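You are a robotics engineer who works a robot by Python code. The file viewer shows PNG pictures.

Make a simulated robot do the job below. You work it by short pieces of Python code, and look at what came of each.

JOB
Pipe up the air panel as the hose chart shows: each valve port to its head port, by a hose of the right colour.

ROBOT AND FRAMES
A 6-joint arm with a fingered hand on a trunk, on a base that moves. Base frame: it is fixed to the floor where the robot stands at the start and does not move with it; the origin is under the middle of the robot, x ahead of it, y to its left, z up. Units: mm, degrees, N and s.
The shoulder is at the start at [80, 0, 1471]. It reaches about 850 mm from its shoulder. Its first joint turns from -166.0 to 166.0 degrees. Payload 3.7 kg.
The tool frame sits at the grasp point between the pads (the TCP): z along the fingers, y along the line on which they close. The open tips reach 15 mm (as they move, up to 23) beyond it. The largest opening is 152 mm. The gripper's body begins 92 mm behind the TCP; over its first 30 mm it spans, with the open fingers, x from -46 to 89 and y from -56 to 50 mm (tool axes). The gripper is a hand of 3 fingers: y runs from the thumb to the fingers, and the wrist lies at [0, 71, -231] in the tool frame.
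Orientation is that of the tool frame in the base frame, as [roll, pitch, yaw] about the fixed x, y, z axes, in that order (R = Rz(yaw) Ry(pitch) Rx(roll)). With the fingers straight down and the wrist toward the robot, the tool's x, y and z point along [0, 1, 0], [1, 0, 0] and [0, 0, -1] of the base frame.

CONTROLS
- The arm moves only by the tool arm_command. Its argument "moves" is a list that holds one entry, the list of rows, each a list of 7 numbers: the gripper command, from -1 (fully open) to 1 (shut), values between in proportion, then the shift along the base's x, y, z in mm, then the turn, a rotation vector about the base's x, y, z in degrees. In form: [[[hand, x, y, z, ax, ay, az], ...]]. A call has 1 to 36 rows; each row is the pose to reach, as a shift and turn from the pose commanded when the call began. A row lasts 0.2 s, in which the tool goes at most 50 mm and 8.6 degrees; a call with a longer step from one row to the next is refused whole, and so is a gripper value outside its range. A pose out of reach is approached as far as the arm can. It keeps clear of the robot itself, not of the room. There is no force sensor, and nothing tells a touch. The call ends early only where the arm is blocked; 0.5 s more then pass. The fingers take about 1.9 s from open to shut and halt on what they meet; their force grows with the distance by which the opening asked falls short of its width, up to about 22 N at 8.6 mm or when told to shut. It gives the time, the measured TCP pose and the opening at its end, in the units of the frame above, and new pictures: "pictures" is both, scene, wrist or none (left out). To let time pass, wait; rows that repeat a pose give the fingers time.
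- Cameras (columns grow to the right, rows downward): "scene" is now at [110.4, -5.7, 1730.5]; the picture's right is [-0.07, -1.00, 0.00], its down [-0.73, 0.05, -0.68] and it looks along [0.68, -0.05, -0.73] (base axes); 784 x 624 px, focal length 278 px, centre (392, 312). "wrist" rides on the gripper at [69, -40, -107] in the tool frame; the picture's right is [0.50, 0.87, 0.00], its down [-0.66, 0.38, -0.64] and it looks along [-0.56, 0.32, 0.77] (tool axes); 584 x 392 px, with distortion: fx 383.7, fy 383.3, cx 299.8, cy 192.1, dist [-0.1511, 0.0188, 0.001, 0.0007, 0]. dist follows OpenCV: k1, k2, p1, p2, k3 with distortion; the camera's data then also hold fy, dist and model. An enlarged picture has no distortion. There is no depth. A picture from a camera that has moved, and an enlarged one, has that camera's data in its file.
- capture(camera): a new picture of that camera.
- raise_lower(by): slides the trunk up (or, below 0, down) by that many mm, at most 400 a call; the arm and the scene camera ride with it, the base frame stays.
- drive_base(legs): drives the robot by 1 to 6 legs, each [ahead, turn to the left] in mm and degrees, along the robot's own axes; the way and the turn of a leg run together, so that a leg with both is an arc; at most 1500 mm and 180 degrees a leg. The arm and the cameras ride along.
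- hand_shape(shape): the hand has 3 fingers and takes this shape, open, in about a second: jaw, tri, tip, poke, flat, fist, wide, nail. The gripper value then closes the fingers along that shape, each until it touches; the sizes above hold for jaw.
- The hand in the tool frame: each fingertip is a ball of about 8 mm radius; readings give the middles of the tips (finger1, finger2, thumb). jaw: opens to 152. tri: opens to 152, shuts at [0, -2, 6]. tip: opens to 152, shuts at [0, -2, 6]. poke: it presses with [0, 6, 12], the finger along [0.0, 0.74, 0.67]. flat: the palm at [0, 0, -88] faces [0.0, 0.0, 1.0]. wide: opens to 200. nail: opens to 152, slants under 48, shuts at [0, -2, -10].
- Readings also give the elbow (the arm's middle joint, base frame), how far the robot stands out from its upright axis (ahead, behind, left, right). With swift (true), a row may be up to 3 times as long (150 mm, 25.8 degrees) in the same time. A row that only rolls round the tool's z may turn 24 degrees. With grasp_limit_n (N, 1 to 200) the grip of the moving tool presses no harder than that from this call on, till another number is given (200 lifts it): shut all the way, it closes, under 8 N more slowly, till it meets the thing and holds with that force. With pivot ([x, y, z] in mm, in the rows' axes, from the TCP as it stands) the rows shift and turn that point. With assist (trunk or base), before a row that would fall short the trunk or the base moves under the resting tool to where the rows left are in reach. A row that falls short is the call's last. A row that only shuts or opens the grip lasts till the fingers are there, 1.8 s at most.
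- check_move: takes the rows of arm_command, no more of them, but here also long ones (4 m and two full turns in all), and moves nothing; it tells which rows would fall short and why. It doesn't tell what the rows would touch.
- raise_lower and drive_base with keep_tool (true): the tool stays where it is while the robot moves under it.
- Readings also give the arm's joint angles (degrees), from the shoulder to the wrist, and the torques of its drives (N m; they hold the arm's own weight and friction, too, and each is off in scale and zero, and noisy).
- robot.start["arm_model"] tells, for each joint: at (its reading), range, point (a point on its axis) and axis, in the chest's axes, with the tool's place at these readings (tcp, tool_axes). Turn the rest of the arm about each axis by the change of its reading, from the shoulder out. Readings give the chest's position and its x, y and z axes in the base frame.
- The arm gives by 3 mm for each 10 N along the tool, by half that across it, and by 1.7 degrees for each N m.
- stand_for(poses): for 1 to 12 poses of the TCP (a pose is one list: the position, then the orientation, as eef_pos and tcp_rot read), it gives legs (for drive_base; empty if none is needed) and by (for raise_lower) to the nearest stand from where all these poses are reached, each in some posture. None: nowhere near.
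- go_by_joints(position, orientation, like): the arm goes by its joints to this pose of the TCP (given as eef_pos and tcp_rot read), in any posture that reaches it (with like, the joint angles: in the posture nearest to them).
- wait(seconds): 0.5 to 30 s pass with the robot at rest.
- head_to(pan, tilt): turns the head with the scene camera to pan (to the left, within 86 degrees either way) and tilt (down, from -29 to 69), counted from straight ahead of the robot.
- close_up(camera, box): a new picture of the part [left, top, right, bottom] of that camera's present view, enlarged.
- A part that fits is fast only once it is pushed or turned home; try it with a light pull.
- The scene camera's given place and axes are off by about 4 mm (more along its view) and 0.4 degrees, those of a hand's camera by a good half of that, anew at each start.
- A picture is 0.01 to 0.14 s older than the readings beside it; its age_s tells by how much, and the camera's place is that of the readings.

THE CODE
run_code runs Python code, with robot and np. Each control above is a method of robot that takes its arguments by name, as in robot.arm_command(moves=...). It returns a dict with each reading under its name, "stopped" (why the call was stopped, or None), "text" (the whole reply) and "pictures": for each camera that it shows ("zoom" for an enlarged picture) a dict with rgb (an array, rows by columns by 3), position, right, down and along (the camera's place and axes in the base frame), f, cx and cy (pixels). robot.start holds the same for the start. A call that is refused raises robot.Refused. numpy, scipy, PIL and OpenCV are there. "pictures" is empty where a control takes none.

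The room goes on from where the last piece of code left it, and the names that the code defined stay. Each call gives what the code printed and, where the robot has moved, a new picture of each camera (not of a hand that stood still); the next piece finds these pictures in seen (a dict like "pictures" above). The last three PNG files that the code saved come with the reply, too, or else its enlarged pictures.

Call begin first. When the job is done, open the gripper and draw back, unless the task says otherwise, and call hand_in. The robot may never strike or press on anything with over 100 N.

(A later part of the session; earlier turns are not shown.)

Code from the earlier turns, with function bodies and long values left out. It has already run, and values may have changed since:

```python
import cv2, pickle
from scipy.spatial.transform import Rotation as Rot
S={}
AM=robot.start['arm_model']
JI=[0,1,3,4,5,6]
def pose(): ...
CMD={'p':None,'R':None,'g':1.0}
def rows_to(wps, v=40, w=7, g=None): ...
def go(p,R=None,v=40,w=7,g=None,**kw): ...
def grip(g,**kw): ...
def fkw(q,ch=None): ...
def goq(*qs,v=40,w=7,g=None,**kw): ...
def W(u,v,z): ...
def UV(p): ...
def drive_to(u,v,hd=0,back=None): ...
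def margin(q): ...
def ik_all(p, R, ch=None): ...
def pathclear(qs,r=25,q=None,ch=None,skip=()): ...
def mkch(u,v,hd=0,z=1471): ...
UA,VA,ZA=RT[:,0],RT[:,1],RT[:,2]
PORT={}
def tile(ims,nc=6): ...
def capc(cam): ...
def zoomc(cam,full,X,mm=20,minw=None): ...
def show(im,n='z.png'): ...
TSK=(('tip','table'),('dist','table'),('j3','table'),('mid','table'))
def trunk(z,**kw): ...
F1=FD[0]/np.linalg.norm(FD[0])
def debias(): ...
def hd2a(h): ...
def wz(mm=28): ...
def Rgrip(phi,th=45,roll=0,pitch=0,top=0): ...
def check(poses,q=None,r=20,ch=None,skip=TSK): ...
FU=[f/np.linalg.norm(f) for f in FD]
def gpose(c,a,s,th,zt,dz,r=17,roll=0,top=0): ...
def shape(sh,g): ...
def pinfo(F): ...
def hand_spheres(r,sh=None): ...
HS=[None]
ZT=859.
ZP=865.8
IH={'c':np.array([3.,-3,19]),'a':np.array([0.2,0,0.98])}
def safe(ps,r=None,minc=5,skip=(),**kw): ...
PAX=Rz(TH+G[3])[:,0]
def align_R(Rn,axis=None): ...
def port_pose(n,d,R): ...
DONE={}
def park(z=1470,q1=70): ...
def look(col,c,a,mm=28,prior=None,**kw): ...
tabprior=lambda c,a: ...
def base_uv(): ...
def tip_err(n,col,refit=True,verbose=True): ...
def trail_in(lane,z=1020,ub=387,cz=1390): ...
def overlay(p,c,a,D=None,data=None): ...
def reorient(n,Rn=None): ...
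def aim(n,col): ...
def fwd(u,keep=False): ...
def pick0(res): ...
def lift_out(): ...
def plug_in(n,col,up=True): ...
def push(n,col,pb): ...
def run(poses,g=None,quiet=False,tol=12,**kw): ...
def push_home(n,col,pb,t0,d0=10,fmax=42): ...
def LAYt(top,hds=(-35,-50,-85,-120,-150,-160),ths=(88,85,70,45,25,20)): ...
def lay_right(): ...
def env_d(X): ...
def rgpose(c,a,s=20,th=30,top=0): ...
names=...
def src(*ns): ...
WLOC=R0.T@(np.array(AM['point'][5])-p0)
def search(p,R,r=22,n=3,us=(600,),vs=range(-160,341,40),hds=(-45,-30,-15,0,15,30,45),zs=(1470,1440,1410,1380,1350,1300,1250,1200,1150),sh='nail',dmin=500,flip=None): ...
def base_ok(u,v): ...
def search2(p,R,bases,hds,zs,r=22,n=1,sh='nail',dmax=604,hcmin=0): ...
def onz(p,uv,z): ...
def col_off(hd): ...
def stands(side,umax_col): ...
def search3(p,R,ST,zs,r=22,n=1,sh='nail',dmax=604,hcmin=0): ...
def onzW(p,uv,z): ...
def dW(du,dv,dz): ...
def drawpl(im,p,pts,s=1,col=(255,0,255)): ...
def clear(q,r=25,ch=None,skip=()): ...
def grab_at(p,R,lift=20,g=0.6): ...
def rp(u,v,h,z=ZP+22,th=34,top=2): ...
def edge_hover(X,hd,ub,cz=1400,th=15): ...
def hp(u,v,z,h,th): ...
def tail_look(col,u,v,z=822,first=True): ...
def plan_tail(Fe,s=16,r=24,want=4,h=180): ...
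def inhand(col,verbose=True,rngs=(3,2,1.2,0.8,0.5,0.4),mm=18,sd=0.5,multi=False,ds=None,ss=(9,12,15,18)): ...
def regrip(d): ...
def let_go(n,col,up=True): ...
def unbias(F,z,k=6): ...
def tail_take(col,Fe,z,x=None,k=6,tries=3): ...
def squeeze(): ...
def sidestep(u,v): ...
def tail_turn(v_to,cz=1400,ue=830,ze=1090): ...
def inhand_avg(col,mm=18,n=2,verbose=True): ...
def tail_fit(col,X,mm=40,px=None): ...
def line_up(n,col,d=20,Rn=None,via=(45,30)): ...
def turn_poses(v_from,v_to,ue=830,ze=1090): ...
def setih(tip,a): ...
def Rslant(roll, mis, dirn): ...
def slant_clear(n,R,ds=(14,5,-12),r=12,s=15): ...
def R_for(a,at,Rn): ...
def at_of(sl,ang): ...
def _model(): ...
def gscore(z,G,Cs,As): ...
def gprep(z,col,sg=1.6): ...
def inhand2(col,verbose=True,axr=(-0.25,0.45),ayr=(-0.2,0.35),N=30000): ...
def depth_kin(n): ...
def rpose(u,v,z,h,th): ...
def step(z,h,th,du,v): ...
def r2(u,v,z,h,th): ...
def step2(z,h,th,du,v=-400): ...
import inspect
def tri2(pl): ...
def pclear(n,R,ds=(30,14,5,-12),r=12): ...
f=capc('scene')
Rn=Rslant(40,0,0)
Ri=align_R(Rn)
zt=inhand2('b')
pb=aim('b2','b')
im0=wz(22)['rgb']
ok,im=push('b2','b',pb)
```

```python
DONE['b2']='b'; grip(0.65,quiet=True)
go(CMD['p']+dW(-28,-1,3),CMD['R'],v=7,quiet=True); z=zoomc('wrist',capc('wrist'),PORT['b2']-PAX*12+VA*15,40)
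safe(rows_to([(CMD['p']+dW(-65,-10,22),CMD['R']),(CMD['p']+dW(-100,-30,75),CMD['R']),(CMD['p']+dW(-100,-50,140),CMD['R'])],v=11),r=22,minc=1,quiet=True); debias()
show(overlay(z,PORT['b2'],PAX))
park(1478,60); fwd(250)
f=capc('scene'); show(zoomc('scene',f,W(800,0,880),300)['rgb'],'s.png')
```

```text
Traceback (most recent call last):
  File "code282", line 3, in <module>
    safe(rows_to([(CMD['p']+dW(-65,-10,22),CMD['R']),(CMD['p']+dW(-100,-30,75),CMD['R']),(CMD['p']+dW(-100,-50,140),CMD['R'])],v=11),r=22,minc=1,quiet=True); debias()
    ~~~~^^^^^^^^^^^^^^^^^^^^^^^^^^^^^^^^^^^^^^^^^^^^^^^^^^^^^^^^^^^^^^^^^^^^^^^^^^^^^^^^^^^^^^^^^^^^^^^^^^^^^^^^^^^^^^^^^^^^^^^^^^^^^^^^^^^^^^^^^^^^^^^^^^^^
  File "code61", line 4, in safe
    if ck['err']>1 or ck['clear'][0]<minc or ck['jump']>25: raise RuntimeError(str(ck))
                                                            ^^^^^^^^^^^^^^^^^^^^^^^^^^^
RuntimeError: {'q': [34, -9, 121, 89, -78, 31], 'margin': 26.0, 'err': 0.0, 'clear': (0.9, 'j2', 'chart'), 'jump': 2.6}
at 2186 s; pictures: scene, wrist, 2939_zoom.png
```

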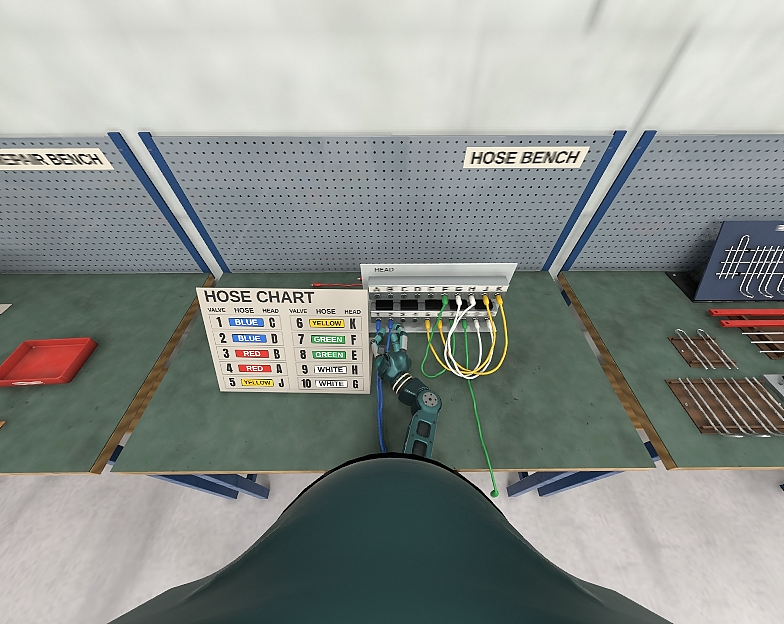

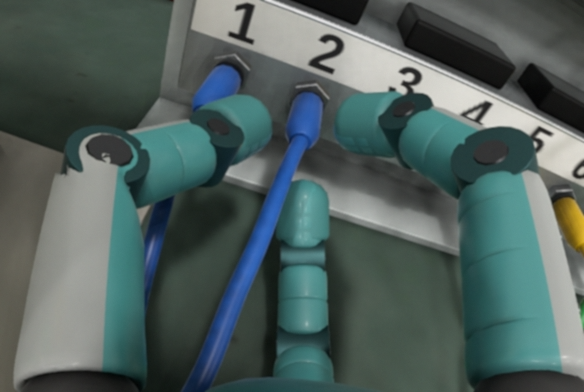

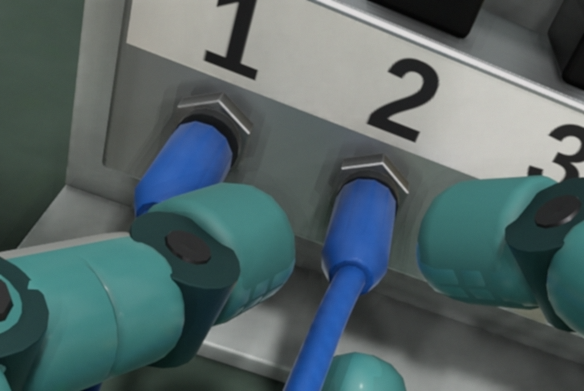

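```python
p0=CMD['p'].copy(); R=CMD['R']
ps=rows_to([(p0+dW(-22,-9,8),R),(p0+dW(-62,-20,28),R),(p0+dW(-100,-36,78),R),(p0+dW(-100,-55,140),R)],v=10)
print(check(ps,r=22)); safe(ps,r=22,minc=1,quiet=True); debias()
park(1478,60); fwd(250)
f=capc('scene'); show(zoomc('scene',f,W(800,0,880),300)['rgb'],'s.png')
```

```text
{'q': [164, 116, 26, -164, 55, 172], 'margin': 0.0, 'err': 1021.7, 'clear': (-73.9, 'flange', 'peg'), 'jump': 239.2}
Traceback (most recent call last):
  File "code283", line 3, in <module>
    print(check(ps,r=22)); safe(ps,r=22,minc=1,quiet=True); debias()
                           ~~~~^^^^^^^^^^^^^^^^^^^^^^^^^^^
  File "code61", line 4, in safe
    if ck['err']>1 or ck['clear'][0]<minc or ck['jump']>25: raise RuntimeError(str(ck))
                                                            ^^^^^^^^^^^^^^^^^^^^^^^^^^^
RuntimeError: {'q': [164, 116, 26, -164, 55, 172], 'margin': 0.0, 'err': 1021.7, 'clear': (-73.9, 'flange', 'peg'), 'jump': 239.2}
at 2186 s; pictures: none, as the robot has not moved
```

```python
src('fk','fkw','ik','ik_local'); print(robot.start['arm_model'].keys() if isinstance(robot.start['arm_model'],dict) else robot.start['arm_model'])
import types
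used=set()
for k,v in list(globals().items()):
    if inspect.isfunction(v):
        def names(c):
            s=set(c.co_names)
            for x in c.co_consts:
                if isinstance(x,types.CodeType): s|=names(x)
            return s
        used|={n for n in names(v.__code__) if n in globals() and not inspect.isfunction(globals()[n]) and not inspect.ismodule(globals()[n])}
print(sorted(used))
```

```text
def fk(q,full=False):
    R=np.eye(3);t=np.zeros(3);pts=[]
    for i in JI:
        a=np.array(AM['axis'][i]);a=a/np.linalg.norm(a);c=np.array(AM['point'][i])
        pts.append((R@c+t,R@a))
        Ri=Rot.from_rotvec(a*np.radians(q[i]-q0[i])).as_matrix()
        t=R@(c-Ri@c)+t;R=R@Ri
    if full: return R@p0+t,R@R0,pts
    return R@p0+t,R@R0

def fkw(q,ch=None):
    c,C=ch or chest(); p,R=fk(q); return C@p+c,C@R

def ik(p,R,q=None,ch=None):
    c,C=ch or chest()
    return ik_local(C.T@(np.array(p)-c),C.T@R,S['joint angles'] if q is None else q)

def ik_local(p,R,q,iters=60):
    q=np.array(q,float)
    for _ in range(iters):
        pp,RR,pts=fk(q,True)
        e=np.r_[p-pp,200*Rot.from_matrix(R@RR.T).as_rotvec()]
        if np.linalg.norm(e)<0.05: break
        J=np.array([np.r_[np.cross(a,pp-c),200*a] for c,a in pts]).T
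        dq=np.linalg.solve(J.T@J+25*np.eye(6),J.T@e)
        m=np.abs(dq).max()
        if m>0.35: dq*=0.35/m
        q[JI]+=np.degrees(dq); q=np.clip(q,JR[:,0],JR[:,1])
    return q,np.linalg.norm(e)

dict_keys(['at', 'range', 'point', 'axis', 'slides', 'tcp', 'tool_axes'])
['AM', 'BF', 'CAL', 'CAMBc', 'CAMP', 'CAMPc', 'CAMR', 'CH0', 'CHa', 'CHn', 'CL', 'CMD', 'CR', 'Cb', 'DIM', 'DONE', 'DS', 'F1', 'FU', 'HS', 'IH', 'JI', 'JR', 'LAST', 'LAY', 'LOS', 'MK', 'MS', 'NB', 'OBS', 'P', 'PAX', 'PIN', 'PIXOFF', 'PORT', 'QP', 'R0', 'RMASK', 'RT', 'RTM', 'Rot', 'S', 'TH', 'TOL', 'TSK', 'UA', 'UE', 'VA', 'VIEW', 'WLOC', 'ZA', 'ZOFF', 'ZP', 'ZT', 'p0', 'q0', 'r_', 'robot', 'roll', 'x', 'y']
at 2186 s; pictures: none, as the robot has not moved
```

```python
p0=np.array(AM['tcp'],float); print(p0, np.allclose(p0,robot.start['arm_model']['tcp']))
pk,Rk=fkw(np.array(S['joint angles'])); print(pk-pose()[0],np.degrees(Rot.from_matrix(Rk@pose()[1].T).magnitude()))
import re
G=['P','x','y','Cb','roll','r_','R0','q0']
for k,v in list(globals().items()):
    if inspect.isfunction(v):
        def names(c):
            s=set(c.co_names)
            for x_ in c.co_consts:
                if isinstance(x_,types.CodeType): s|=names(x_)
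            return s
        u_=[g_ for g_ in G if g_ in names(v.__code__)]
        if u_: print(k,u_,end='; ')
P0_SAVE=p0.copy()
```

```text
[ 329.7    0.  -673.1] True
[-1.2   0.05  0.54] 0.07038378821313984
zoom ['P']; onz ['x', 'y', 'Cb']; T ['P']; fk ['R0', 'q0']; ik_local ['r_']; clear ['r_']; ik_all ['R0', 'q0']; bundle ['x', 'r_']; bundle2 ['x', 'r_']; samples ['roll', 'r_']; fitplug ['x']; inhand ['r_']; _fp ['x']; tail_take ['r_']; inhand_avg ['r_'];
at 2186 s; pictures: none, as the robot has not moved
```

```python
pA=CMD['p'].copy(); R=CMD['R']
ps=rows_to([(pA+dW(-22,-9,8),R),(pA+dW(-62,-20,28),R),(pA+dW(-100,-36,78),R),(pA+dW(-100,-55,140),R)],v=10)
print(check(ps,r=22)); safe(ps,r=22,minc=1,quiet=True); debias()
park(1478,60); fwd(250)
f=capc('scene'); show(zoomc('scene',f,W(800,0,880),300)['rgb'],'s.png')
```

```text
{'q': [35, -9, 121, 90, -79, 31], 'margin': 26.5, 'err': 0.0, 'clear': (8.9, 'j2', 'table'), 'jump': 2.4}
base uv [254.58  78.65] hd -0.9 stop None chest z 1477.3 out [373.0, 268.0, 304.0, 461.0]
at 2200 s; pictures: scene, wrist, s.png
```

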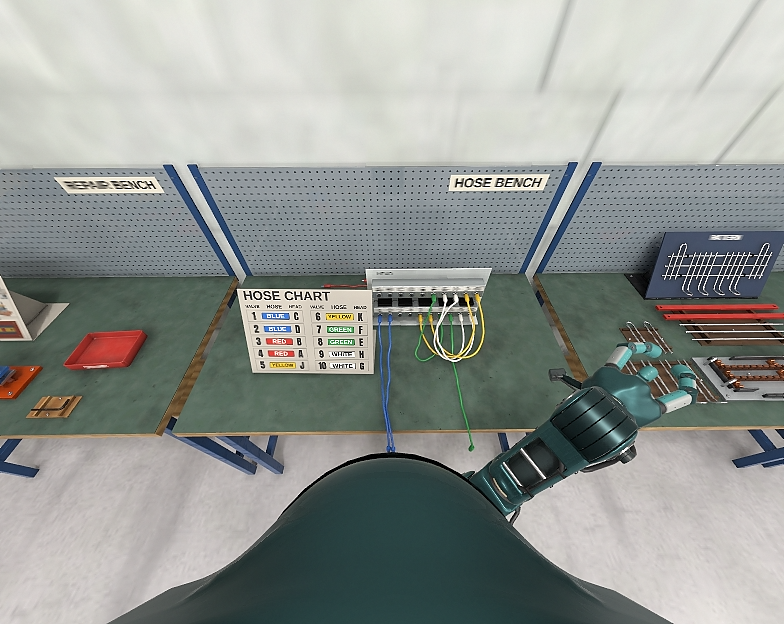

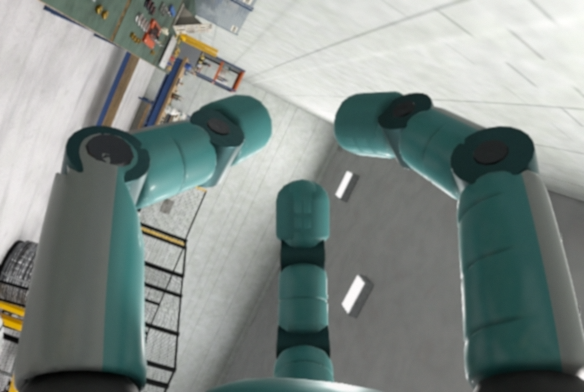

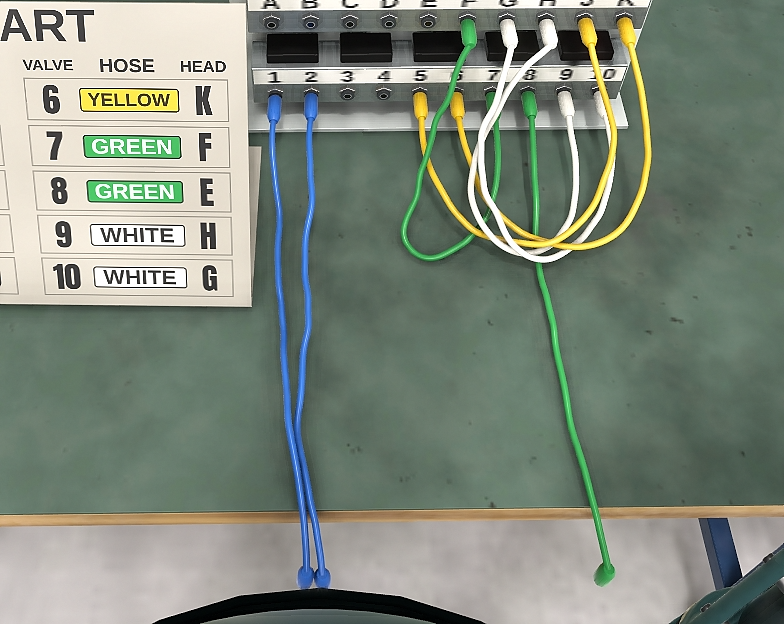

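```python
park(1478,45)
drive_to(250,-203,0); print(base_uv()); fwd(560)
print(base_uv(),UV(pose()[0]))
f=capc('scene'); z=zoomc('scene',f,W(1250,-200,866),200); show(z['rgb'],'s.png'); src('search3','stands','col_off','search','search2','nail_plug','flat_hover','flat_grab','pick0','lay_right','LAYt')
```

```text
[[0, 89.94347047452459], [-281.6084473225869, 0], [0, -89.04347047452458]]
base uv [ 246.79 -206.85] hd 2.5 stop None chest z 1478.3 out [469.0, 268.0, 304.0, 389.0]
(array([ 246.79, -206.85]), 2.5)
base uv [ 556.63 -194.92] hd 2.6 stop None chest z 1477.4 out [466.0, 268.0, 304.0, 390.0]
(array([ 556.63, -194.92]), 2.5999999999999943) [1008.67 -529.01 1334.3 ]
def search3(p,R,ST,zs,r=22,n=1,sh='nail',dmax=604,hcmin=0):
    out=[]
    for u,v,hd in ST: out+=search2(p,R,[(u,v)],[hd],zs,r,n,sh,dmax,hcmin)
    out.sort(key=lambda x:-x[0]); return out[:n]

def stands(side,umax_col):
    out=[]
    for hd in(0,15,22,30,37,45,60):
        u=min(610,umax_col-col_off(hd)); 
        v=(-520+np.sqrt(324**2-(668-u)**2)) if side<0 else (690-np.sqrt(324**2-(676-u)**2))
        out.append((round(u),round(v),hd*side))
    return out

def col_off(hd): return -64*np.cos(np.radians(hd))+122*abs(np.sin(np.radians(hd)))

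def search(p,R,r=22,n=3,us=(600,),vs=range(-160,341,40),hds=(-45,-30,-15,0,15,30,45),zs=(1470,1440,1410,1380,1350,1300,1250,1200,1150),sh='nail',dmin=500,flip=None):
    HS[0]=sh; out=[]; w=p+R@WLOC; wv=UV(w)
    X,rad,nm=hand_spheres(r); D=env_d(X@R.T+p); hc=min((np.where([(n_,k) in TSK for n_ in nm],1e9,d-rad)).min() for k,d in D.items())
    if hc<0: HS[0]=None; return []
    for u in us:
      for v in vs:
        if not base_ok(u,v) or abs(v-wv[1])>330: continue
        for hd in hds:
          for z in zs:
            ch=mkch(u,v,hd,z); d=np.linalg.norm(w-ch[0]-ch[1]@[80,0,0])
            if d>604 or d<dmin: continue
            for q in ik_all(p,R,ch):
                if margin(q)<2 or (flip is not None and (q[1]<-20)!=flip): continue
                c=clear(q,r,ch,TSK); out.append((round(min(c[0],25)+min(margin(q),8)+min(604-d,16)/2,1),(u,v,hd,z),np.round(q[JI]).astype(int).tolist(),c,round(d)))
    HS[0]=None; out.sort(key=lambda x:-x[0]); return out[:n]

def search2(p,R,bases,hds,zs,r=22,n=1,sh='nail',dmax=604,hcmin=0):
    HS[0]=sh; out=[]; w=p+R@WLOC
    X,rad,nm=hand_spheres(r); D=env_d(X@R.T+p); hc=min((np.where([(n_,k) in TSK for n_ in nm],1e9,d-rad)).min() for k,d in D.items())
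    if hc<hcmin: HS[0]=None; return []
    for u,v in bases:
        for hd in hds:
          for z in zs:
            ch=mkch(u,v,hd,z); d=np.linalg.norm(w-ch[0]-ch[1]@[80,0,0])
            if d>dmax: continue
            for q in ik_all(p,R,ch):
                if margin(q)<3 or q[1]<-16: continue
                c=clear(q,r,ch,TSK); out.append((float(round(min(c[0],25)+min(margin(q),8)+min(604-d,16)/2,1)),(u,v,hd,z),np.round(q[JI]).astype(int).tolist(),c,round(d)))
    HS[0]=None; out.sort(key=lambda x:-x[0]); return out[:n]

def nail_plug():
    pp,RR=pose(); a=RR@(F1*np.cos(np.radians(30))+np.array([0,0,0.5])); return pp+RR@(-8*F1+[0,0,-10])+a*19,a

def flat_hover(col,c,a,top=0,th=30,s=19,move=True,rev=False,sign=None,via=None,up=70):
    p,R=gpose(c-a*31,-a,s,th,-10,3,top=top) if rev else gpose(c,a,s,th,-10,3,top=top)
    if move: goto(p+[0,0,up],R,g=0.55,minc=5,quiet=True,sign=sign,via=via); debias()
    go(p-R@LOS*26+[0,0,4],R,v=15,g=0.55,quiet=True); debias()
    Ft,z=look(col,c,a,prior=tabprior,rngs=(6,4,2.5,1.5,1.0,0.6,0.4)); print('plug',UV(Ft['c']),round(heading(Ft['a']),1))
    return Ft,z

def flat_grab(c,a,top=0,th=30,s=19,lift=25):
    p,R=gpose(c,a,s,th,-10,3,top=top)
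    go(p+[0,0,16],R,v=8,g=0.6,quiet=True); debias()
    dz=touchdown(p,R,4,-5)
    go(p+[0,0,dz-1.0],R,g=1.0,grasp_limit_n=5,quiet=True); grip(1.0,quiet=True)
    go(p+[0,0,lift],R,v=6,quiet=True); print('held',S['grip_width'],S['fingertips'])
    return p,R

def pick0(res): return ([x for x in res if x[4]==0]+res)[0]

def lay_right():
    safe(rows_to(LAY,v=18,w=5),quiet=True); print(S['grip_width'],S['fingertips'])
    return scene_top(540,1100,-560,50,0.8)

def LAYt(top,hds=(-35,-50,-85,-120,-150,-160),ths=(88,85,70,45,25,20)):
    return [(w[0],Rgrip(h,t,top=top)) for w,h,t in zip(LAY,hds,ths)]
at 2213 s; pictures: scene, wrist, s.png
```

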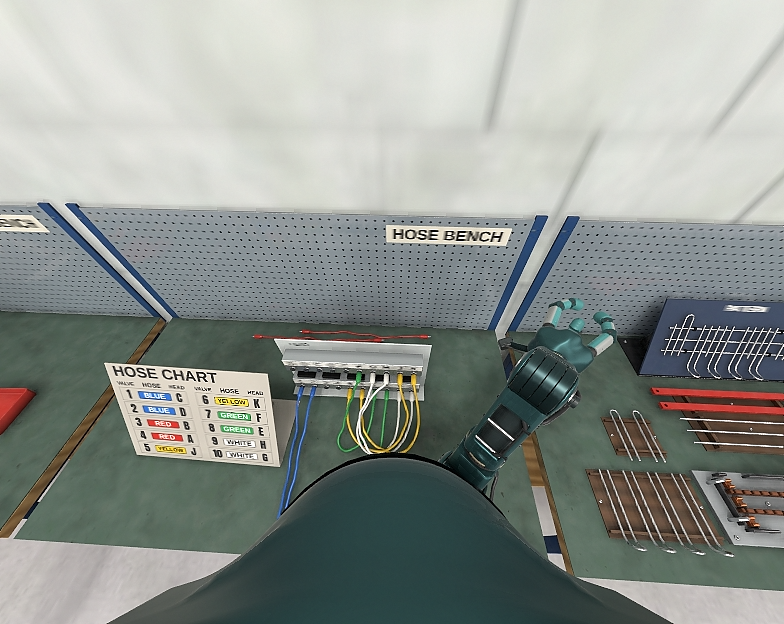

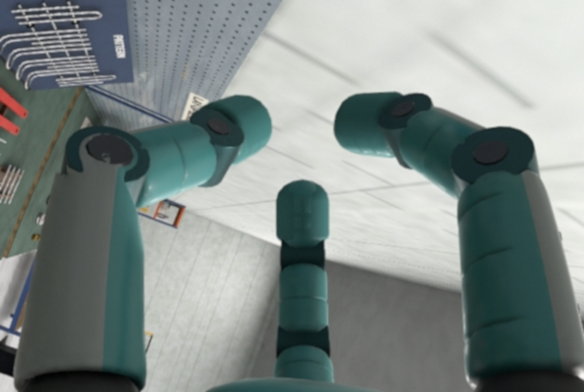

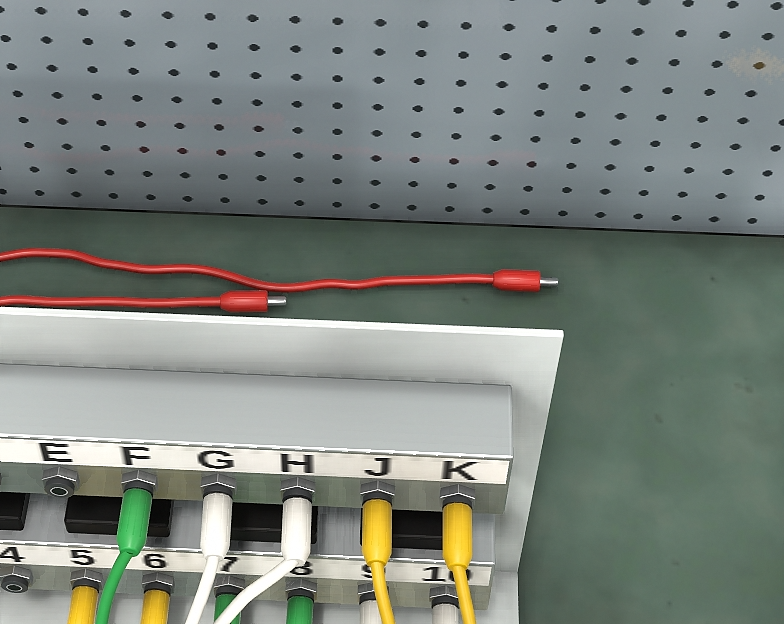

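```python
print(onzW(z,(540,281),ZP),onzW(z,(494,279),ZP),onzW(z,(268,300),ZP),onzW(z,(222,301),ZP))
z1=zoomc('scene',f,W(1260,280,866),130); show(z1['rgb'],'s.png')
cB=W(1282,-293,ZP); aB=hd2a(-90)
ST=[(604,-201,0),(610,-201,-8),(610,-201,-15),(610,-120,0),(610,-201,10)]
for top in(0,1,2):
  for th in(25,30,34,40):
    for h in(45,55,65,75):
        p,R=gpose(cB-aB*11,hd2a(h),0,th,-10,3,top=top)
        o=search3(p,R,ST,(1150,1200,1250,1300,1350),r=20)
        if o and o[0][3][0]>0: print(top,th,h,o[0])
```

```text
[1281.87 -293.69  865.8 ] [1282.01 -263.91  865.8 ] [1258.51 -118.52  865.8 ] [1256.31  -89.04  865.8 ]
1 40 65 (20.0, (604, -201, 0, 1200), [17, 46, 70, 10, -79, -129], (4.0, 'j2', 'peg'), 537)
at 2213 s; pictures: s.png
```

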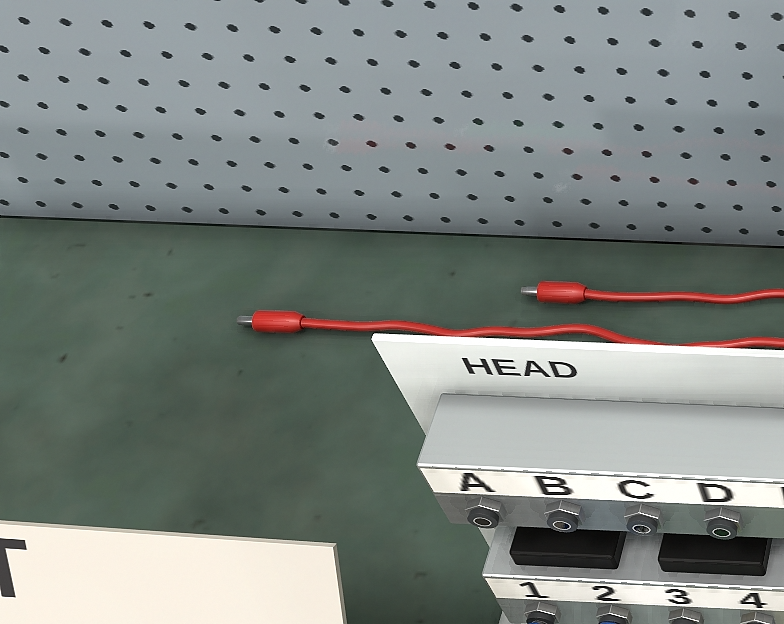

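```python
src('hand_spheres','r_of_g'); print(TSK,F1,FU)
def hclear(p,R,r=20,sh='nail'):
    HS[0]=sh; X,rad,nm=hand_spheres(r); HS[0]=None; D=env_d(X@R.T+p); out=[]
    for k,d in D.items():
        d=np.where([(n_,k) in TSK for n_ in nm],1e9,d-rad); i=d.argmin(); out.append((round(float(d[i]),1),nm[i],k))
    return sorted(out)[:2]
for top in(0,1,2):
  for th in(30,36):
    for h in(40,50,60,70):
        p,R=gpose(cB-aB*11,hd2a(h),0,th,-10,3,top=top); print(top,th,h,hclear(p,R),np.round(UV(p+R@WLOC)))
```

```text
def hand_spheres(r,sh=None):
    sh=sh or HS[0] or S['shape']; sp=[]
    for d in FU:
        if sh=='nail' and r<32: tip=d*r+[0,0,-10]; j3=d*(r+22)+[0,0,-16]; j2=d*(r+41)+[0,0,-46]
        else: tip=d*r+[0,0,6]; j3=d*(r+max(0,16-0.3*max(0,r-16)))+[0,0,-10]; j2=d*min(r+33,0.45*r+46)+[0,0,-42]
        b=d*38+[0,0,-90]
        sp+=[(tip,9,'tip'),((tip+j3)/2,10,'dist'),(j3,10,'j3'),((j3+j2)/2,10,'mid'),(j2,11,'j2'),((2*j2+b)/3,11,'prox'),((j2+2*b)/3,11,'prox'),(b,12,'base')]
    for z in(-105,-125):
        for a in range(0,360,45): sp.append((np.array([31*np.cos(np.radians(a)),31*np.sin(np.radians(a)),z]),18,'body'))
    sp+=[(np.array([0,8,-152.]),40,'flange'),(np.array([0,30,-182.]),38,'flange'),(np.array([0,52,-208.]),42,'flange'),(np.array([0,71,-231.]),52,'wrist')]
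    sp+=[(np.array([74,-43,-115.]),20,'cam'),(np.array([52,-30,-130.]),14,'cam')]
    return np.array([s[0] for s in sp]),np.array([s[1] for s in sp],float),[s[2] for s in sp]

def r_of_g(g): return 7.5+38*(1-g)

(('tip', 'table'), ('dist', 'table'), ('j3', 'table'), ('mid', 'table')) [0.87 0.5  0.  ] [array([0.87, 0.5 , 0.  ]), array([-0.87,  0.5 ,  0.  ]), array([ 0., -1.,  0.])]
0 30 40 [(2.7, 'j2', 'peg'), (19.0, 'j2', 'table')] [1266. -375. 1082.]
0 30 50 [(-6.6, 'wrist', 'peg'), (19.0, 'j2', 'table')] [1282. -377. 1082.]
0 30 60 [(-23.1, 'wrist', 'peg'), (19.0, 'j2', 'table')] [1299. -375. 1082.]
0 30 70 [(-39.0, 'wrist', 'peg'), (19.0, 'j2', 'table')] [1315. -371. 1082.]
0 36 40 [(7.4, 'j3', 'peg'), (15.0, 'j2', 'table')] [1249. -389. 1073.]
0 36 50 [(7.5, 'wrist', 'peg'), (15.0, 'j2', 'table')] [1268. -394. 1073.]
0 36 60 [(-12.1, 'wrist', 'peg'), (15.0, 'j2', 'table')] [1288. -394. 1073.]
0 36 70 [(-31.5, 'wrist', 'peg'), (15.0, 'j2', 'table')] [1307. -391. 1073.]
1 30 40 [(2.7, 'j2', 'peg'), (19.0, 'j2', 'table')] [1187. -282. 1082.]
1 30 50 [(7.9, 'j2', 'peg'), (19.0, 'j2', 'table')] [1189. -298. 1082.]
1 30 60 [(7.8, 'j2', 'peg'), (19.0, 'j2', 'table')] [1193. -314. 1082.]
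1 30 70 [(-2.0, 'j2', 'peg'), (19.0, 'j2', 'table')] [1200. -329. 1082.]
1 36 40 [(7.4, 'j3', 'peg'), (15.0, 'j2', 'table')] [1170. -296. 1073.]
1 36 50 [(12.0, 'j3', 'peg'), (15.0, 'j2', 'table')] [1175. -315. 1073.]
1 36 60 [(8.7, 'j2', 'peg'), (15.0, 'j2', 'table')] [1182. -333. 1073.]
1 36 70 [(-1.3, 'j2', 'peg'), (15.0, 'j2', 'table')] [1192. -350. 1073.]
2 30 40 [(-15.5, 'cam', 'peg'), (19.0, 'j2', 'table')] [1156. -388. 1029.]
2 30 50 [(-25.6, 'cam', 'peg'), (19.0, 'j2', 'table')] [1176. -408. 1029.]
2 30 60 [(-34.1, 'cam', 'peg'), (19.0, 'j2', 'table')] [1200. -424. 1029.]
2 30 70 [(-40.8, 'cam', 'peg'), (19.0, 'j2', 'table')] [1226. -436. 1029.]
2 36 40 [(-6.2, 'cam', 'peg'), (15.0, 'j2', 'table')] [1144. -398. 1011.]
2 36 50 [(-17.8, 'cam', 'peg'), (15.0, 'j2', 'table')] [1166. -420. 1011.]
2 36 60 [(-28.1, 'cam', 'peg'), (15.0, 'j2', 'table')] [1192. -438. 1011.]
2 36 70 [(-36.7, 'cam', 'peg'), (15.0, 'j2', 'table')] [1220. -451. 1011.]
at 2213 s; pictures: none, as the robot has not moved
```

```python
ST=[(604,-201,0),(604,-201,-10),(604,-201,-20),(590,-210,-30),(570,-215,-40)]
for th in(34,37,40):
    for h in(54,58,62):
        p,R=gpose(cB-aB*9,hd2a(h),0,th,-10,3,top=1)
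        o=search3(p,R,ST,(1200,1250,1300,1350,1380),r=20,n=2)
        print(th,h,hclear(p,R)[0],o)
```

```text
34 54 (13.0, 'j2', 'peg') [(10.3, (570, -215, -40, 1250), [-35, 51, 49, -9, -66, -108], (-5.7, 'fore', 'plate'), 579), (10.1, (570, -215, -40, 1200), [-35, 53, 56, -9, -75, -109], (-5.9, 'fore', 'plate'), 566)]
34 58 (10.5, 'j2', 'peg') [(15.7, (570, -215, -40, 1250), [-34, 52, 47, -6, -64, -113], (-0.3, 'fore', 'plate'), 582), (14.5, (570, -215, -40, 1200), [-34, 54, 54, -6, -73, -114], (-1.5, 'fore', 'plate'), 569)]
34 62 (6.4, 'j2', 'peg') [(19.7, (570, -215, -40, 1250), [-33, 54, 44, -3, -62, -118], (3.7, 'fore', 'plate'), 586), (19.1, (570, -215, -40, 1200), [-33, 55, 52, -3, -72, -118], (3.1, 'fore', 'plate'), 573)]
37 54 (14.3, 'j2', 'table') [(17.9, (570, -215, -40, 1200), [-34, 52, 58, -6, -74, -109], (1.9, 'fore', 'plate'), 562), (17.4, (570, -215, -40, 1250), [-34, 50, 51, -6, -65, -108], (1.4, 'fore', 'plate'), 576)]
37 58 (11.0, 'j2', 'peg') [(23.5, (570, -215, -40, 1250), [-33, 51, 49, -3, -63, -113], (7.5, 'fore', 'plate'), 579), (22.9, (570, -215, -40, 1200), [-33, 53, 56, -3, -73, -114], (6.9, 'fore', 'plate'), 566)]
37 62 (6.8, 'j2', 'peg') [(22.8, (590, -210, -30, 1250), [-20, 46, 59, 1, -69, -121], (6.8, 'j2', 'peg'), 560), (22.8, (590, -210, -30, 1300), [-20, 45, 50, 1, -58, -121], (6.8, 'j2', 'peg'), 578)]
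40 54 (12.2, 'j2', 'table') [(24.9, (570, -215, -40, 1200), [-33, 50, 60, -3, -73, -109], (8.9, 'fore', 'plate'), 558), (24.5, (570, -215, -40, 1250), [-33, 48, 53, -3, -64, -109], (8.5, 'fore', 'plate'), 572)]
40 58 (11.4, 'j2', 'peg') [(27.4, (570, -215, -40, 1200), [-32, 51, 58, 0, -72, -114], (11.4, 'j2', 'peg'), 563), (27.4, (570, -215, -40, 1250), [-32, 50, 50, 0, -62, -114], (11.4, 'j2', 'peg'), 577)]
40 62 (7.1, 'j2', 'peg') [(23.2, (604, -201, -20, 1200), [-6, 44, 72, 6, -80, -123], (7.2, 'j2', 'peg'), 530), (23.2, (604, -201, -20, 1250), [-6, 42, 66, 6, -71, -124], (7.2, 'j2', 'peg'), 545)]
at 2213 s; pictures: none, as the robot has not moved
```

```python
def rake_pose(T_,h,th,top,r,roll=0,sh='nail'):
    R=Rgrip(h,th,roll,0,top); tips=[R@(d*r+[0,0,-10 if sh=='nail' else 6]) for d in FU]
    low=sorted(range(3),key=lambda i:tips[i][2])[:2]; i=max(low,key=lambda i:tips[i]@UA); p=T_-tips[i]
    return p,R,[np.round(UV(p+t),0).tolist() for t in tips]
T_=W(1301,-284,ZT+9)
ST=[(604,-201,0),(604,-201,-15)]
for sh in('nail','tri'):
 for top in(0,1):
  for th in(36,42):
    for h in(35,45,55):
      for r in(26,):
        p,R,tp=rake_pose(T_,h,th,top,r,sh=sh); hc=hclear(p,R,r,sh)
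        o=search3(p,R,ST,(1200,1250,1300),r=r,sh=sh) if hc[0][0]>0 else None
        print(sh,top,th,h,r,hc[0],tp,o)
```

```text
nail 0 36 35 26 (-7.6, 'j3', 'peg') [[1314.0, -247.0, 891.0], [1301.0, -284.0, 868.0], [1275.0, -247.0, 868.0]] None
nail 0 36 45 26 (0.5, 'j3', 'peg') [[1307.0, -246.0, 891.0], [1301.0, -284.0, 868.0], [1269.0, -252.0, 868.0]] []
nail 0 36 55 26 (-4.9, 'wrist', 'peg') [[1301.0, -245.0, 891.0], [1301.0, -284.0, 868.0], [1264.0, -258.0, 868.0]] None
nail 0 42 35 26 (-3.9, 'j3', 'peg') [[1312.0, -249.0, 894.0], [1301.0, -284.0, 868.0], [1275.0, -247.0, 868.0]] None
nail 0 42 45 26 (3.7, 'j3', 'peg') [[1306.0, -248.0, 894.0], [1301.0, -284.0, 868.0], [1269.0, -252.0, 868.0]] []
nail 0 42 55 26 (7.2, 'wrist', 'peg') [[1299.0, -247.0, 894.0], [1301.0, -284.0, 868.0], [1264.0, -258.0, 868.0]] []
nail 1 36 35 26 (-7.6, 'j3', 'peg') [[1275.0, -247.0, 868.0], [1314.0, -247.0, 891.0], [1301.0, -284.0, 868.0]] None
nail 1 36 45 26 (0.5, 'j3', 'peg') [[1269.0, -252.0, 868.0], [1307.0, -246.0, 891.0], [1301.0, -284.0, 868.0]] [(-18.2, (604, -201, -15, 1200), [-7, 43, 78, -11, -86, -104], (-34.2, 'fore', 'plate'), 516)]
nail 1 36 55 26 (8.5, 'j3', 'peg') [[1264.0, -258.0, 868.0], [1301.0, -245.0, 891.0], [1301.0, -284.0, 868.0]] [(-5.6, (604, -201, -15, 1300), [-5, 39, 62, -4, -65, -114], (-21.6, 'fore', 'plate'), 555)]
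nail 1 42 35 26 (-3.9, 'j3', 'peg') [[1275.0, -247.0, 868.0], [1312.0, -249.0, 894.0], [1301.0, -284.0, 868.0]] None
nail 1 42 45 26 (3.7, 'j3', 'peg') [[1269.0, -252.0, 868.0], [1306.0, -248.0, 894.0], [1301.0, -284.0, 868.0]] [(-8.2, (604, -201, -15, 1300), [-5, 35, 67, -6, -65, -101], (-24.2, 'fore', 'plate'), 542)]
nail 1 42 55 26 (8.4, 'j3', 'peg') [[1264.0, -258.0, 868.0], [1299.0, -247.0, 894.0], [1301.0, -284.0, 868.0]] [(9.0, (604, -201, -15, 1250), [-3, 39, 72, 2, -72, -114], (-7.0, 'fore', 'plate'), 532)]
tri 0 36 35 26 (3.2, 'j3', 'peg') [[1314.0, -247.0, 891.0], [1301.0, -284.0, 868.0], [1275.0, -247.0, 868.0]] [(11.1, (604, -201, -15, 1250), [0, 62, 28, 32, -108, 4], (3.2, 'j3', 'peg'), 602)]
tri 0 36 45 26 (9.8, 'j3', 'peg') [[1307.0, -246.0, 891.0], [1301.0, -284.0, 868.0], [1269.0, -252.0, 868.0]] []
tri 0 36 55 26 (0.5, 'wrist', 'peg') [[1301.0, -245.0, 891.0], [1301.0, -284.0, 868.0], [1264.0, -258.0, 868.0]] []
tri 0 42 35 26 (6.6, 'dist', 'peg') [[1312.0, -249.0, 894.0], [1301.0, -284.0, 868.0], [1275.0, -247.0, 868.0]] [(17.8, (604, -201, -15, 1250), [2, 56, 39, 36, -110, 3], (6.6, 'dist', 'peg'), 592)]
tri 0 42 45 26 (12.8, 'dist', 'peg') [[1306.0, -248.0, 894.0], [1301.0, -284.0, 868.0], [1269.0, -252.0, 868.0]] []
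tri 0 42 55 26 (13.4, 'wrist', 'peg') [[1299.0, -247.0, 894.0], [1301.0, -284.0, 868.0], [1264.0, -258.0, 868.0]] []
tri 1 36 35 26 (3.2, 'j3', 'peg') [[1275.0, -247.0, 868.0], [1314.0, -247.0, 891.0], [1301.0, -284.0, 868.0]] [(-19.7, (604, -201, -15, 1200), [-9, 42, 82, -17, -92, -95], (-35.7, 'fore', 'plate'), 505)]
tri 1 36 45 26 (9.8, 'j3', 'peg') [[1269.0, -252.0, 868.0], [1307.0, -246.0, 891.0], [1301.0, -284.0, 868.0]] [(-14.7, (604, -201, -15, 1200), [-6, 43, 81, -10, -89, -105], (-30.7, 'fore', 'plate'), 508)]
tri 1 36 55 26 (16.2, 'j3', 'peg') [[1264.0, -258.0, 868.0], [1301.0, -245.0, 891.0], [1301.0, -284.0, 868.0]] [(0.7, (604, -201, -15, 1250), [-4, 41, 73, -3, -78, -115], (-15.3, 'fore', 'plate'), 529)]
tri 1 42 35 26 (6.6, 'dist', 'peg') [[1275.0, -247.0, 868.0], [1312.0, -249.0, 894.0], [1301.0, -284.0, 868.0]] [(-19.1, (604, -201, -15, 1200), [-7, 39, 86, -13, -88, -94], (-35.1, 'fore', 'plate'), 492)]
tri 1 42 45 26 (12.8, 'dist', 'peg') [[1269.0, -252.0, 868.0], [1306.0, -248.0, 894.0], [1301.0, -284.0, 868.0]] [(-0.3, (604, -201, -15, 1300), [-4, 34, 72, -5, -68, -103], (-16.3, 'fore', 'plate'), 532)]
tri 1 42 55 26 (16.7, 'j3', 'peg') [[1264.0, -258.0, 868.0], [1299.0, -247.0, 894.0], [1301.0, -284.0, 868.0]] [(16.5, (604, -201, -15, 1250), [-2, 39, 75, 3, -75, -115], (0.5, 'fore', 'plate'), 524)]
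at 2213 s; pictures: none, as the robot has not moved
```

```python
def aclear(q,ch,r=20,sh='nail'):
    HS[0]=sh; c=clear(q,r,ch,tuple(TSK)+('tip','dist','j3','mid','j2','prox','base','body','cam')); HS[0]=None; return c
for th,h in((40,58),(40,61),(42,60)):
  p,R=gpose(cB-aB*9,hd2a(h),0,th,-10,3,top=1); print(th,h,hclear(p,R))
  for st in((600,-201,-10),(600,-201,-20),(590,-210,-30),(575,-215,-38)):
    for cz in(1250,1320):
        ch=mkch(*st,cz); print('  ',st,cz,[(np.round(q[JI]).astype(int).tolist(),aclear(q,ch)) for q in ik_all(p,R,ch) if q[1]>-16 and margin(q)>2])
for u,v,z_,h,th,ub in((1229,-330,888,55,40,590),(1150,-420,888,25,38,590),(1050,-450,888,5,36,590),(800,-430,888,0,36,330),(535,-420,888,0,40,62),(540,-420,800,0,78,62),(540,-420,812,0,100,62)):
    p,R=gpose(W(u,v,z_),hd2a(h),0,th,-10,3,top=1)
    for cz in(1250,):
        ch=mkch(ub,-205,0,cz); print(u,v,z_,h,th,[(np.round(q[JI]).astype(int).tolist(),aclear(q,ch)) for q in ik_all(p,R,ch) if q[1]>-16 and margin(q)>2])
```

```text
40 58 [(11.4, 'j2', 'peg'), (12.2, 'j2', 'table')]
   (600, -201, -10) 1250 [([5, 41, 67, 4, -71, -120], (2.3, 'fore', 'plate'))]
   (600, -201, -10) 1320 [([5, 40, 54, 5, -57, -122], (3.8, 'fore', 'plate'))]
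   (600, -201, -20) 1250 [([-7, 41, 67, 3, -71, -119], (5.4, 'fore', 'plate'))]
   (600, -201, -20) 1320 [([-7, 40, 54, 4, -57, -120], (6.3, 'fore', 'plate'))]
   (590, -210, -30) 1250 [([-20, 44, 63, 1, -69, -116], (11.3, 'fore', 'plate'))]
   (590, -210, -30) 1320 [([-20, 43, 48, 2, -54, -117], (10.8, 'fore', 'plate'))]
   (575, -215, -38) 1250 [([-30, 48, 54, 0, -64, -114], (14.3, 'fore', 'plate'))]
   (575, -215, -38) 1320 [([-30, 50, 34, 0, -47, -114], (14.1, 'fore', 'plate'))]
40 61 [(8.2, 'j2', 'peg'), (12.2, 'j2', 'table')]
   (600, -201, -10) 1250 [([5, 42, 65, 6, -71, -124], (5.2, 'fore', 'plate'))]
   (600, -201, -10) 1320 [([5, 41, 52, 7, -56, -126], (6.1, 'fore', 'plate'))]
   (600, -201, -20) 1250 [([-6, 42, 65, 5, -70, -122], (8.4, 'fore', 'plate'))]
   (600, -201, -20) 1320 [([-6, 41, 52, 6, -56, -124], (9.4, 'fore', 'plate'))]
   (590, -210, -30) 1250 [([-19, 45, 61, 4, -68, -120], (14.1, 'fore', 'plate'))]
   (590, -210, -30) 1320 [([-19, 45, 45, 4, -53, -121], (15.1, 'fore', 'plate'))]
   (575, -215, -38) 1250 [([-29, 49, 51, 3, -63, -118], (18.5, 'fore', 'plate'))]
   (575, -215, -38) 1320 [([-29, 52, 30, 3, -45, -119], (18.7, 'fore', 'plate'))]
42 60 [(9.5, 'j2', 'peg'), (10.8, 'j2', 'table')]
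   (600, -201, -10) 1250 [([6, 41, 66, 8, -70, -123], (9.5, 'fore', 'plate'))]
   (600, -201, -10) 1320 [([6, 41, 52, 9, -56, -125], (10.6, 'fore', 'plate'))]
   (600, -201, -20) 1250 [([-6, 41, 66, 7, -70, -121], (12.7, 'fore', 'plate'))]
   (600, -201, -20) 1320 [([-6, 41, 52, 8, -55, -123], (13.9, 'fore', 'plate'))]
   (590, -210, -30) 1250 [([-19, 44, 62, 5, -67, -119], (18.5, 'fore', 'plate'))]
   (590, -210, -30) 1320 [([-19, 44, 46, 6, -52, -121], (18.8, 'fore', 'plate'))]
   (575, -215, -38) 1250 [([-29, 48, 53, 4, -63, -117], (22.2, 'fore', 'plate'))]
   (575, -215, -38) 1320 [([-29, 50, 32, 5, -45, -119], (22.1, 'fore', 'plate'))]
1229 -330 888 55 40 [([22, 37, 81, 7, -81, -123], (47.0, 'fore', 'plate'))]
1150 -420 888 25 38 [([29, 27, 100, -9, -91, -105], (40.9, 'fore', 'table'))]
1050 -450 888 5 36 [([34, 17, 119, -19, -103, -98], (14.3, 'elbow', 'table'))]
800 -430 888 0 36 [([29, 16, 119, -24, -106, -91], (49.5, 'fore', 'table'))]
535 -420 888 0 40 [([28, 14, 122, -23, -103, -88], (192.6, 'flange', 'table'))]
540 -420 800 0 78 [([39, -9, 103, -1, -33, -73], (188.3, 'flange', 'table'))]
540 -420 812 0 100 [([42, -9, 87, -81, 7, 20], (194.3, 'flange', 'table')), ([42, -9, 87, 99, -7, -160], (194.3, 'flange', 'table'))]
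at 2213 s; pictures: none, as the robot has not moved
```

```python
park(1478,20)
drive_to(590,-209,-30); shape('nail',0.55); debias()
p,R=gpose(cB-aB*9,hd2a(59),0,41,-10,3,top=1)
ph=p+dW(-35,-45,130)
ch=mkch(*base_uv()[0],base_uv()[1],1300)
qs=[q for q in ik_all(ph,R,ch) if q[1]>-16 and margin(q)>2]; print([np.round(q) for q in qs]); print(pathclear([qs[0]],25)); print(UV(fkw(qs[0])[0]))
```

```text
[[0, -25.478007046990427], [36.21771888322608, 0], [0, -7.121992953009567]]
base uv [ 595.2  -210.62] hd -30.3 stop None chest z 1477.9 out [580.0, 268.0, 304.0, 304.0]
[array([ -14.,   43.,    0.,   82.,    7.,  -87., -121.])]
(46.4, 'j2', 'peg')
[1249.94 -313.92 1174.42]
at 2222 s; pictures: scene, wrist
```

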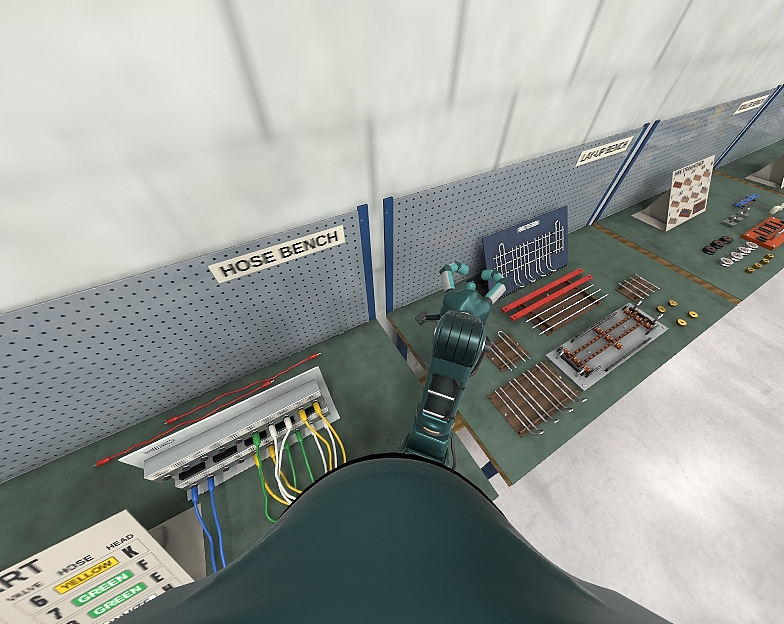

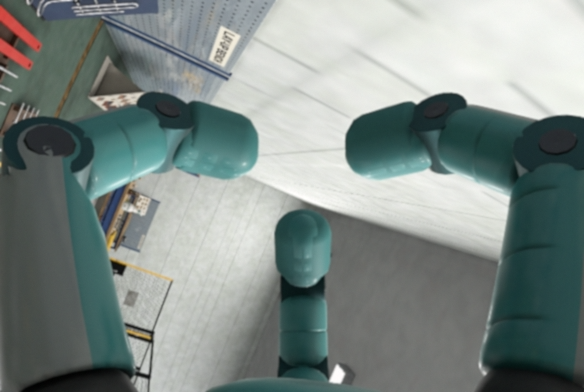

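```python
goq(qs[0],v=25,w=6,quiet=True); debias(); trunk(1300); debias()
print(UV(pose()[0]),clear(S['joint angles'],25))
safe(rows_to([(p+dW(-16,-24,50),R)],v=12),r=25,minc=5,quiet=True); debias()
Ft,z=look('r',cB,aB,prior=tabprior,rngs=(6,4,2.5,1.5,1.0,0.6,0.4)); pinfo(Ft); show(overlay(z,Ft['c'],Ft['a']))
```

```text
[1250.92 -312.82  998.5 ] (44.8, 'j2', 'peg')
fit inl 73 / 78 [8, 12, 12, 30, 11, 0] rms 0.12 
plug [1283.32 -289.89  865.72] heading -90.1 pitch -0.2
at 2232 s; pictures: scene, wrist, z.png
```

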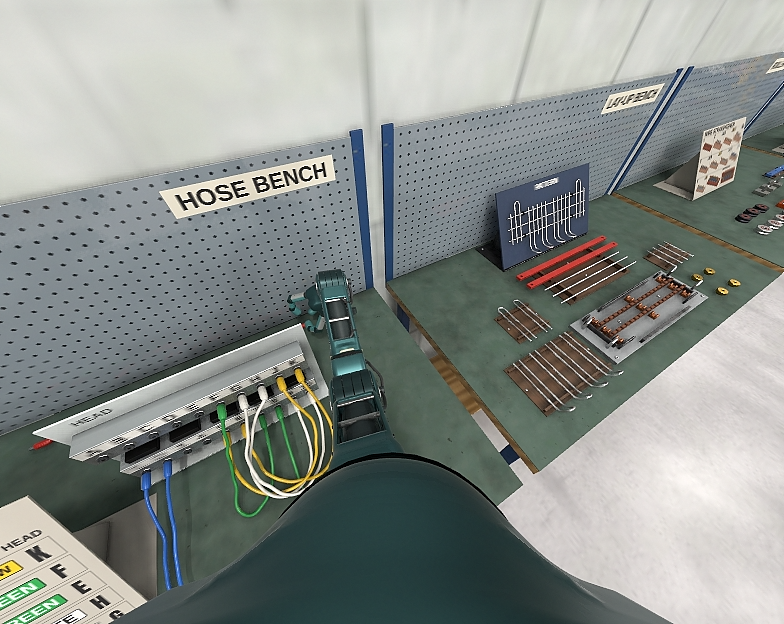

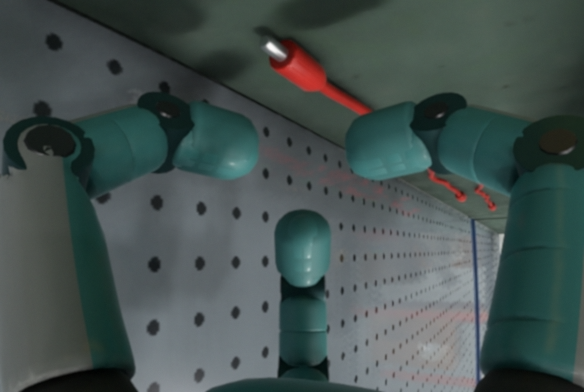

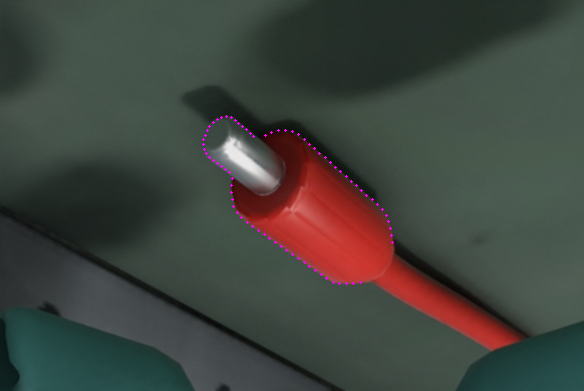

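```python
print(onzW(z,(0,207),ZT),onzW(z,(335,390),ZT))
p,R=gpose(Ft['c']-Ft['a']*10,hd2a(59),0,41,-10,3,top=1)
print(hclear(p,R,23),check(rows_to([(p+[0,0,14],R),(p,R)],v=8),r=23))
go(p+dW(-3,-4,22),R,v=8,g=0.58,quiet=True); debias(); print(S['fingertips'])
f=capc('scene'); zs=zoomc('scene',f,W(1130,-300,1090),150); show(zs['rgb'],'s.png')
```

```text
[1332.99 -294.76  859.  ] [1333.87 -184.99  859.  ]
[(7.4, 'j2', 'peg'), (10.5, 'j2', 'table')] {'q': [-20, 43, 53, 3, -58, -118], 'margin': 45.7, 'err': 0.0, 'clear': (7.4, 'j2', 'peg'), 'jump': 1.9}
[[21.6, 11.5, -9.6], [-21.0, 11.6, -9.9], [0.2, -23.9, -9.3]]
at 2234 s; pictures: scene, wrist, s.png
```

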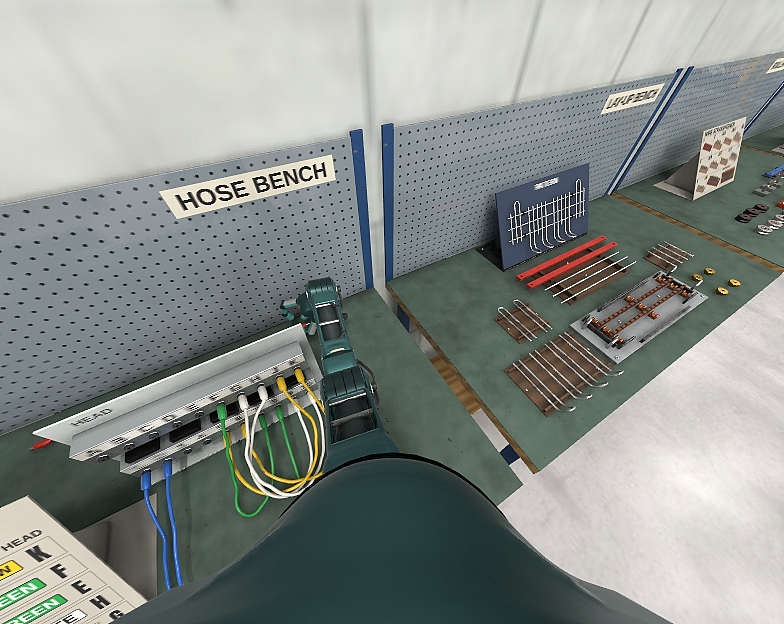

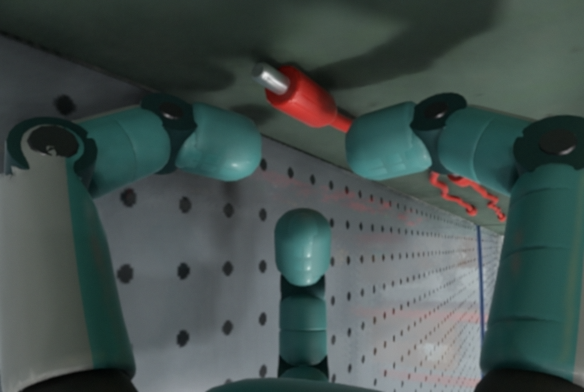

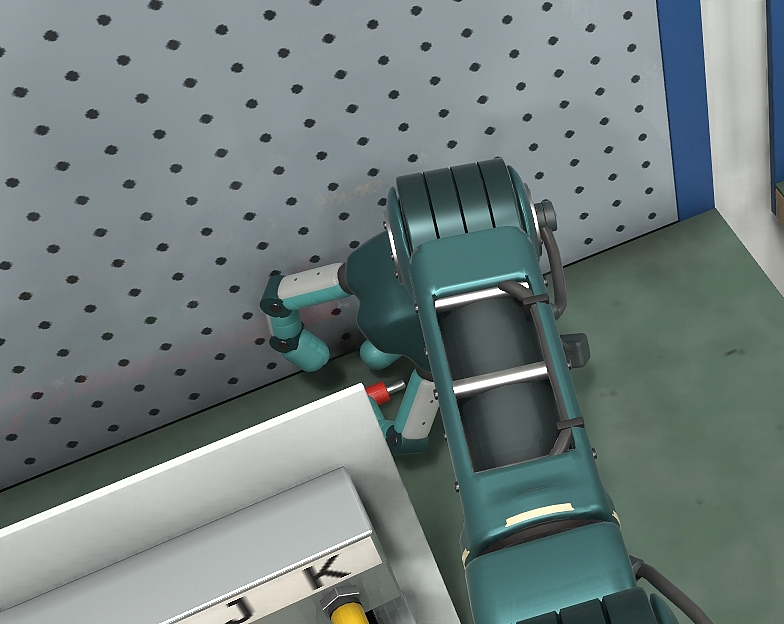

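```python
grab_at(p,R,lift=6,g=0.58)
show(wz(35)['rgb'])
```

```text
touch at 1.0 dtq -3.2 meas dz 5.0
closed 14.8 [[14.9, 9.0, -11.0], [-8.0, 4.2, -10.3], [-0.2, -18.2, -9.3]]
held 13.8 [[14.9, 9.0, -11.0], [-5.6, 2.2, -11.8], [0.5, -15.9, -11.1]]
at 2240 s; pictures: scene, wrist, z.png
```

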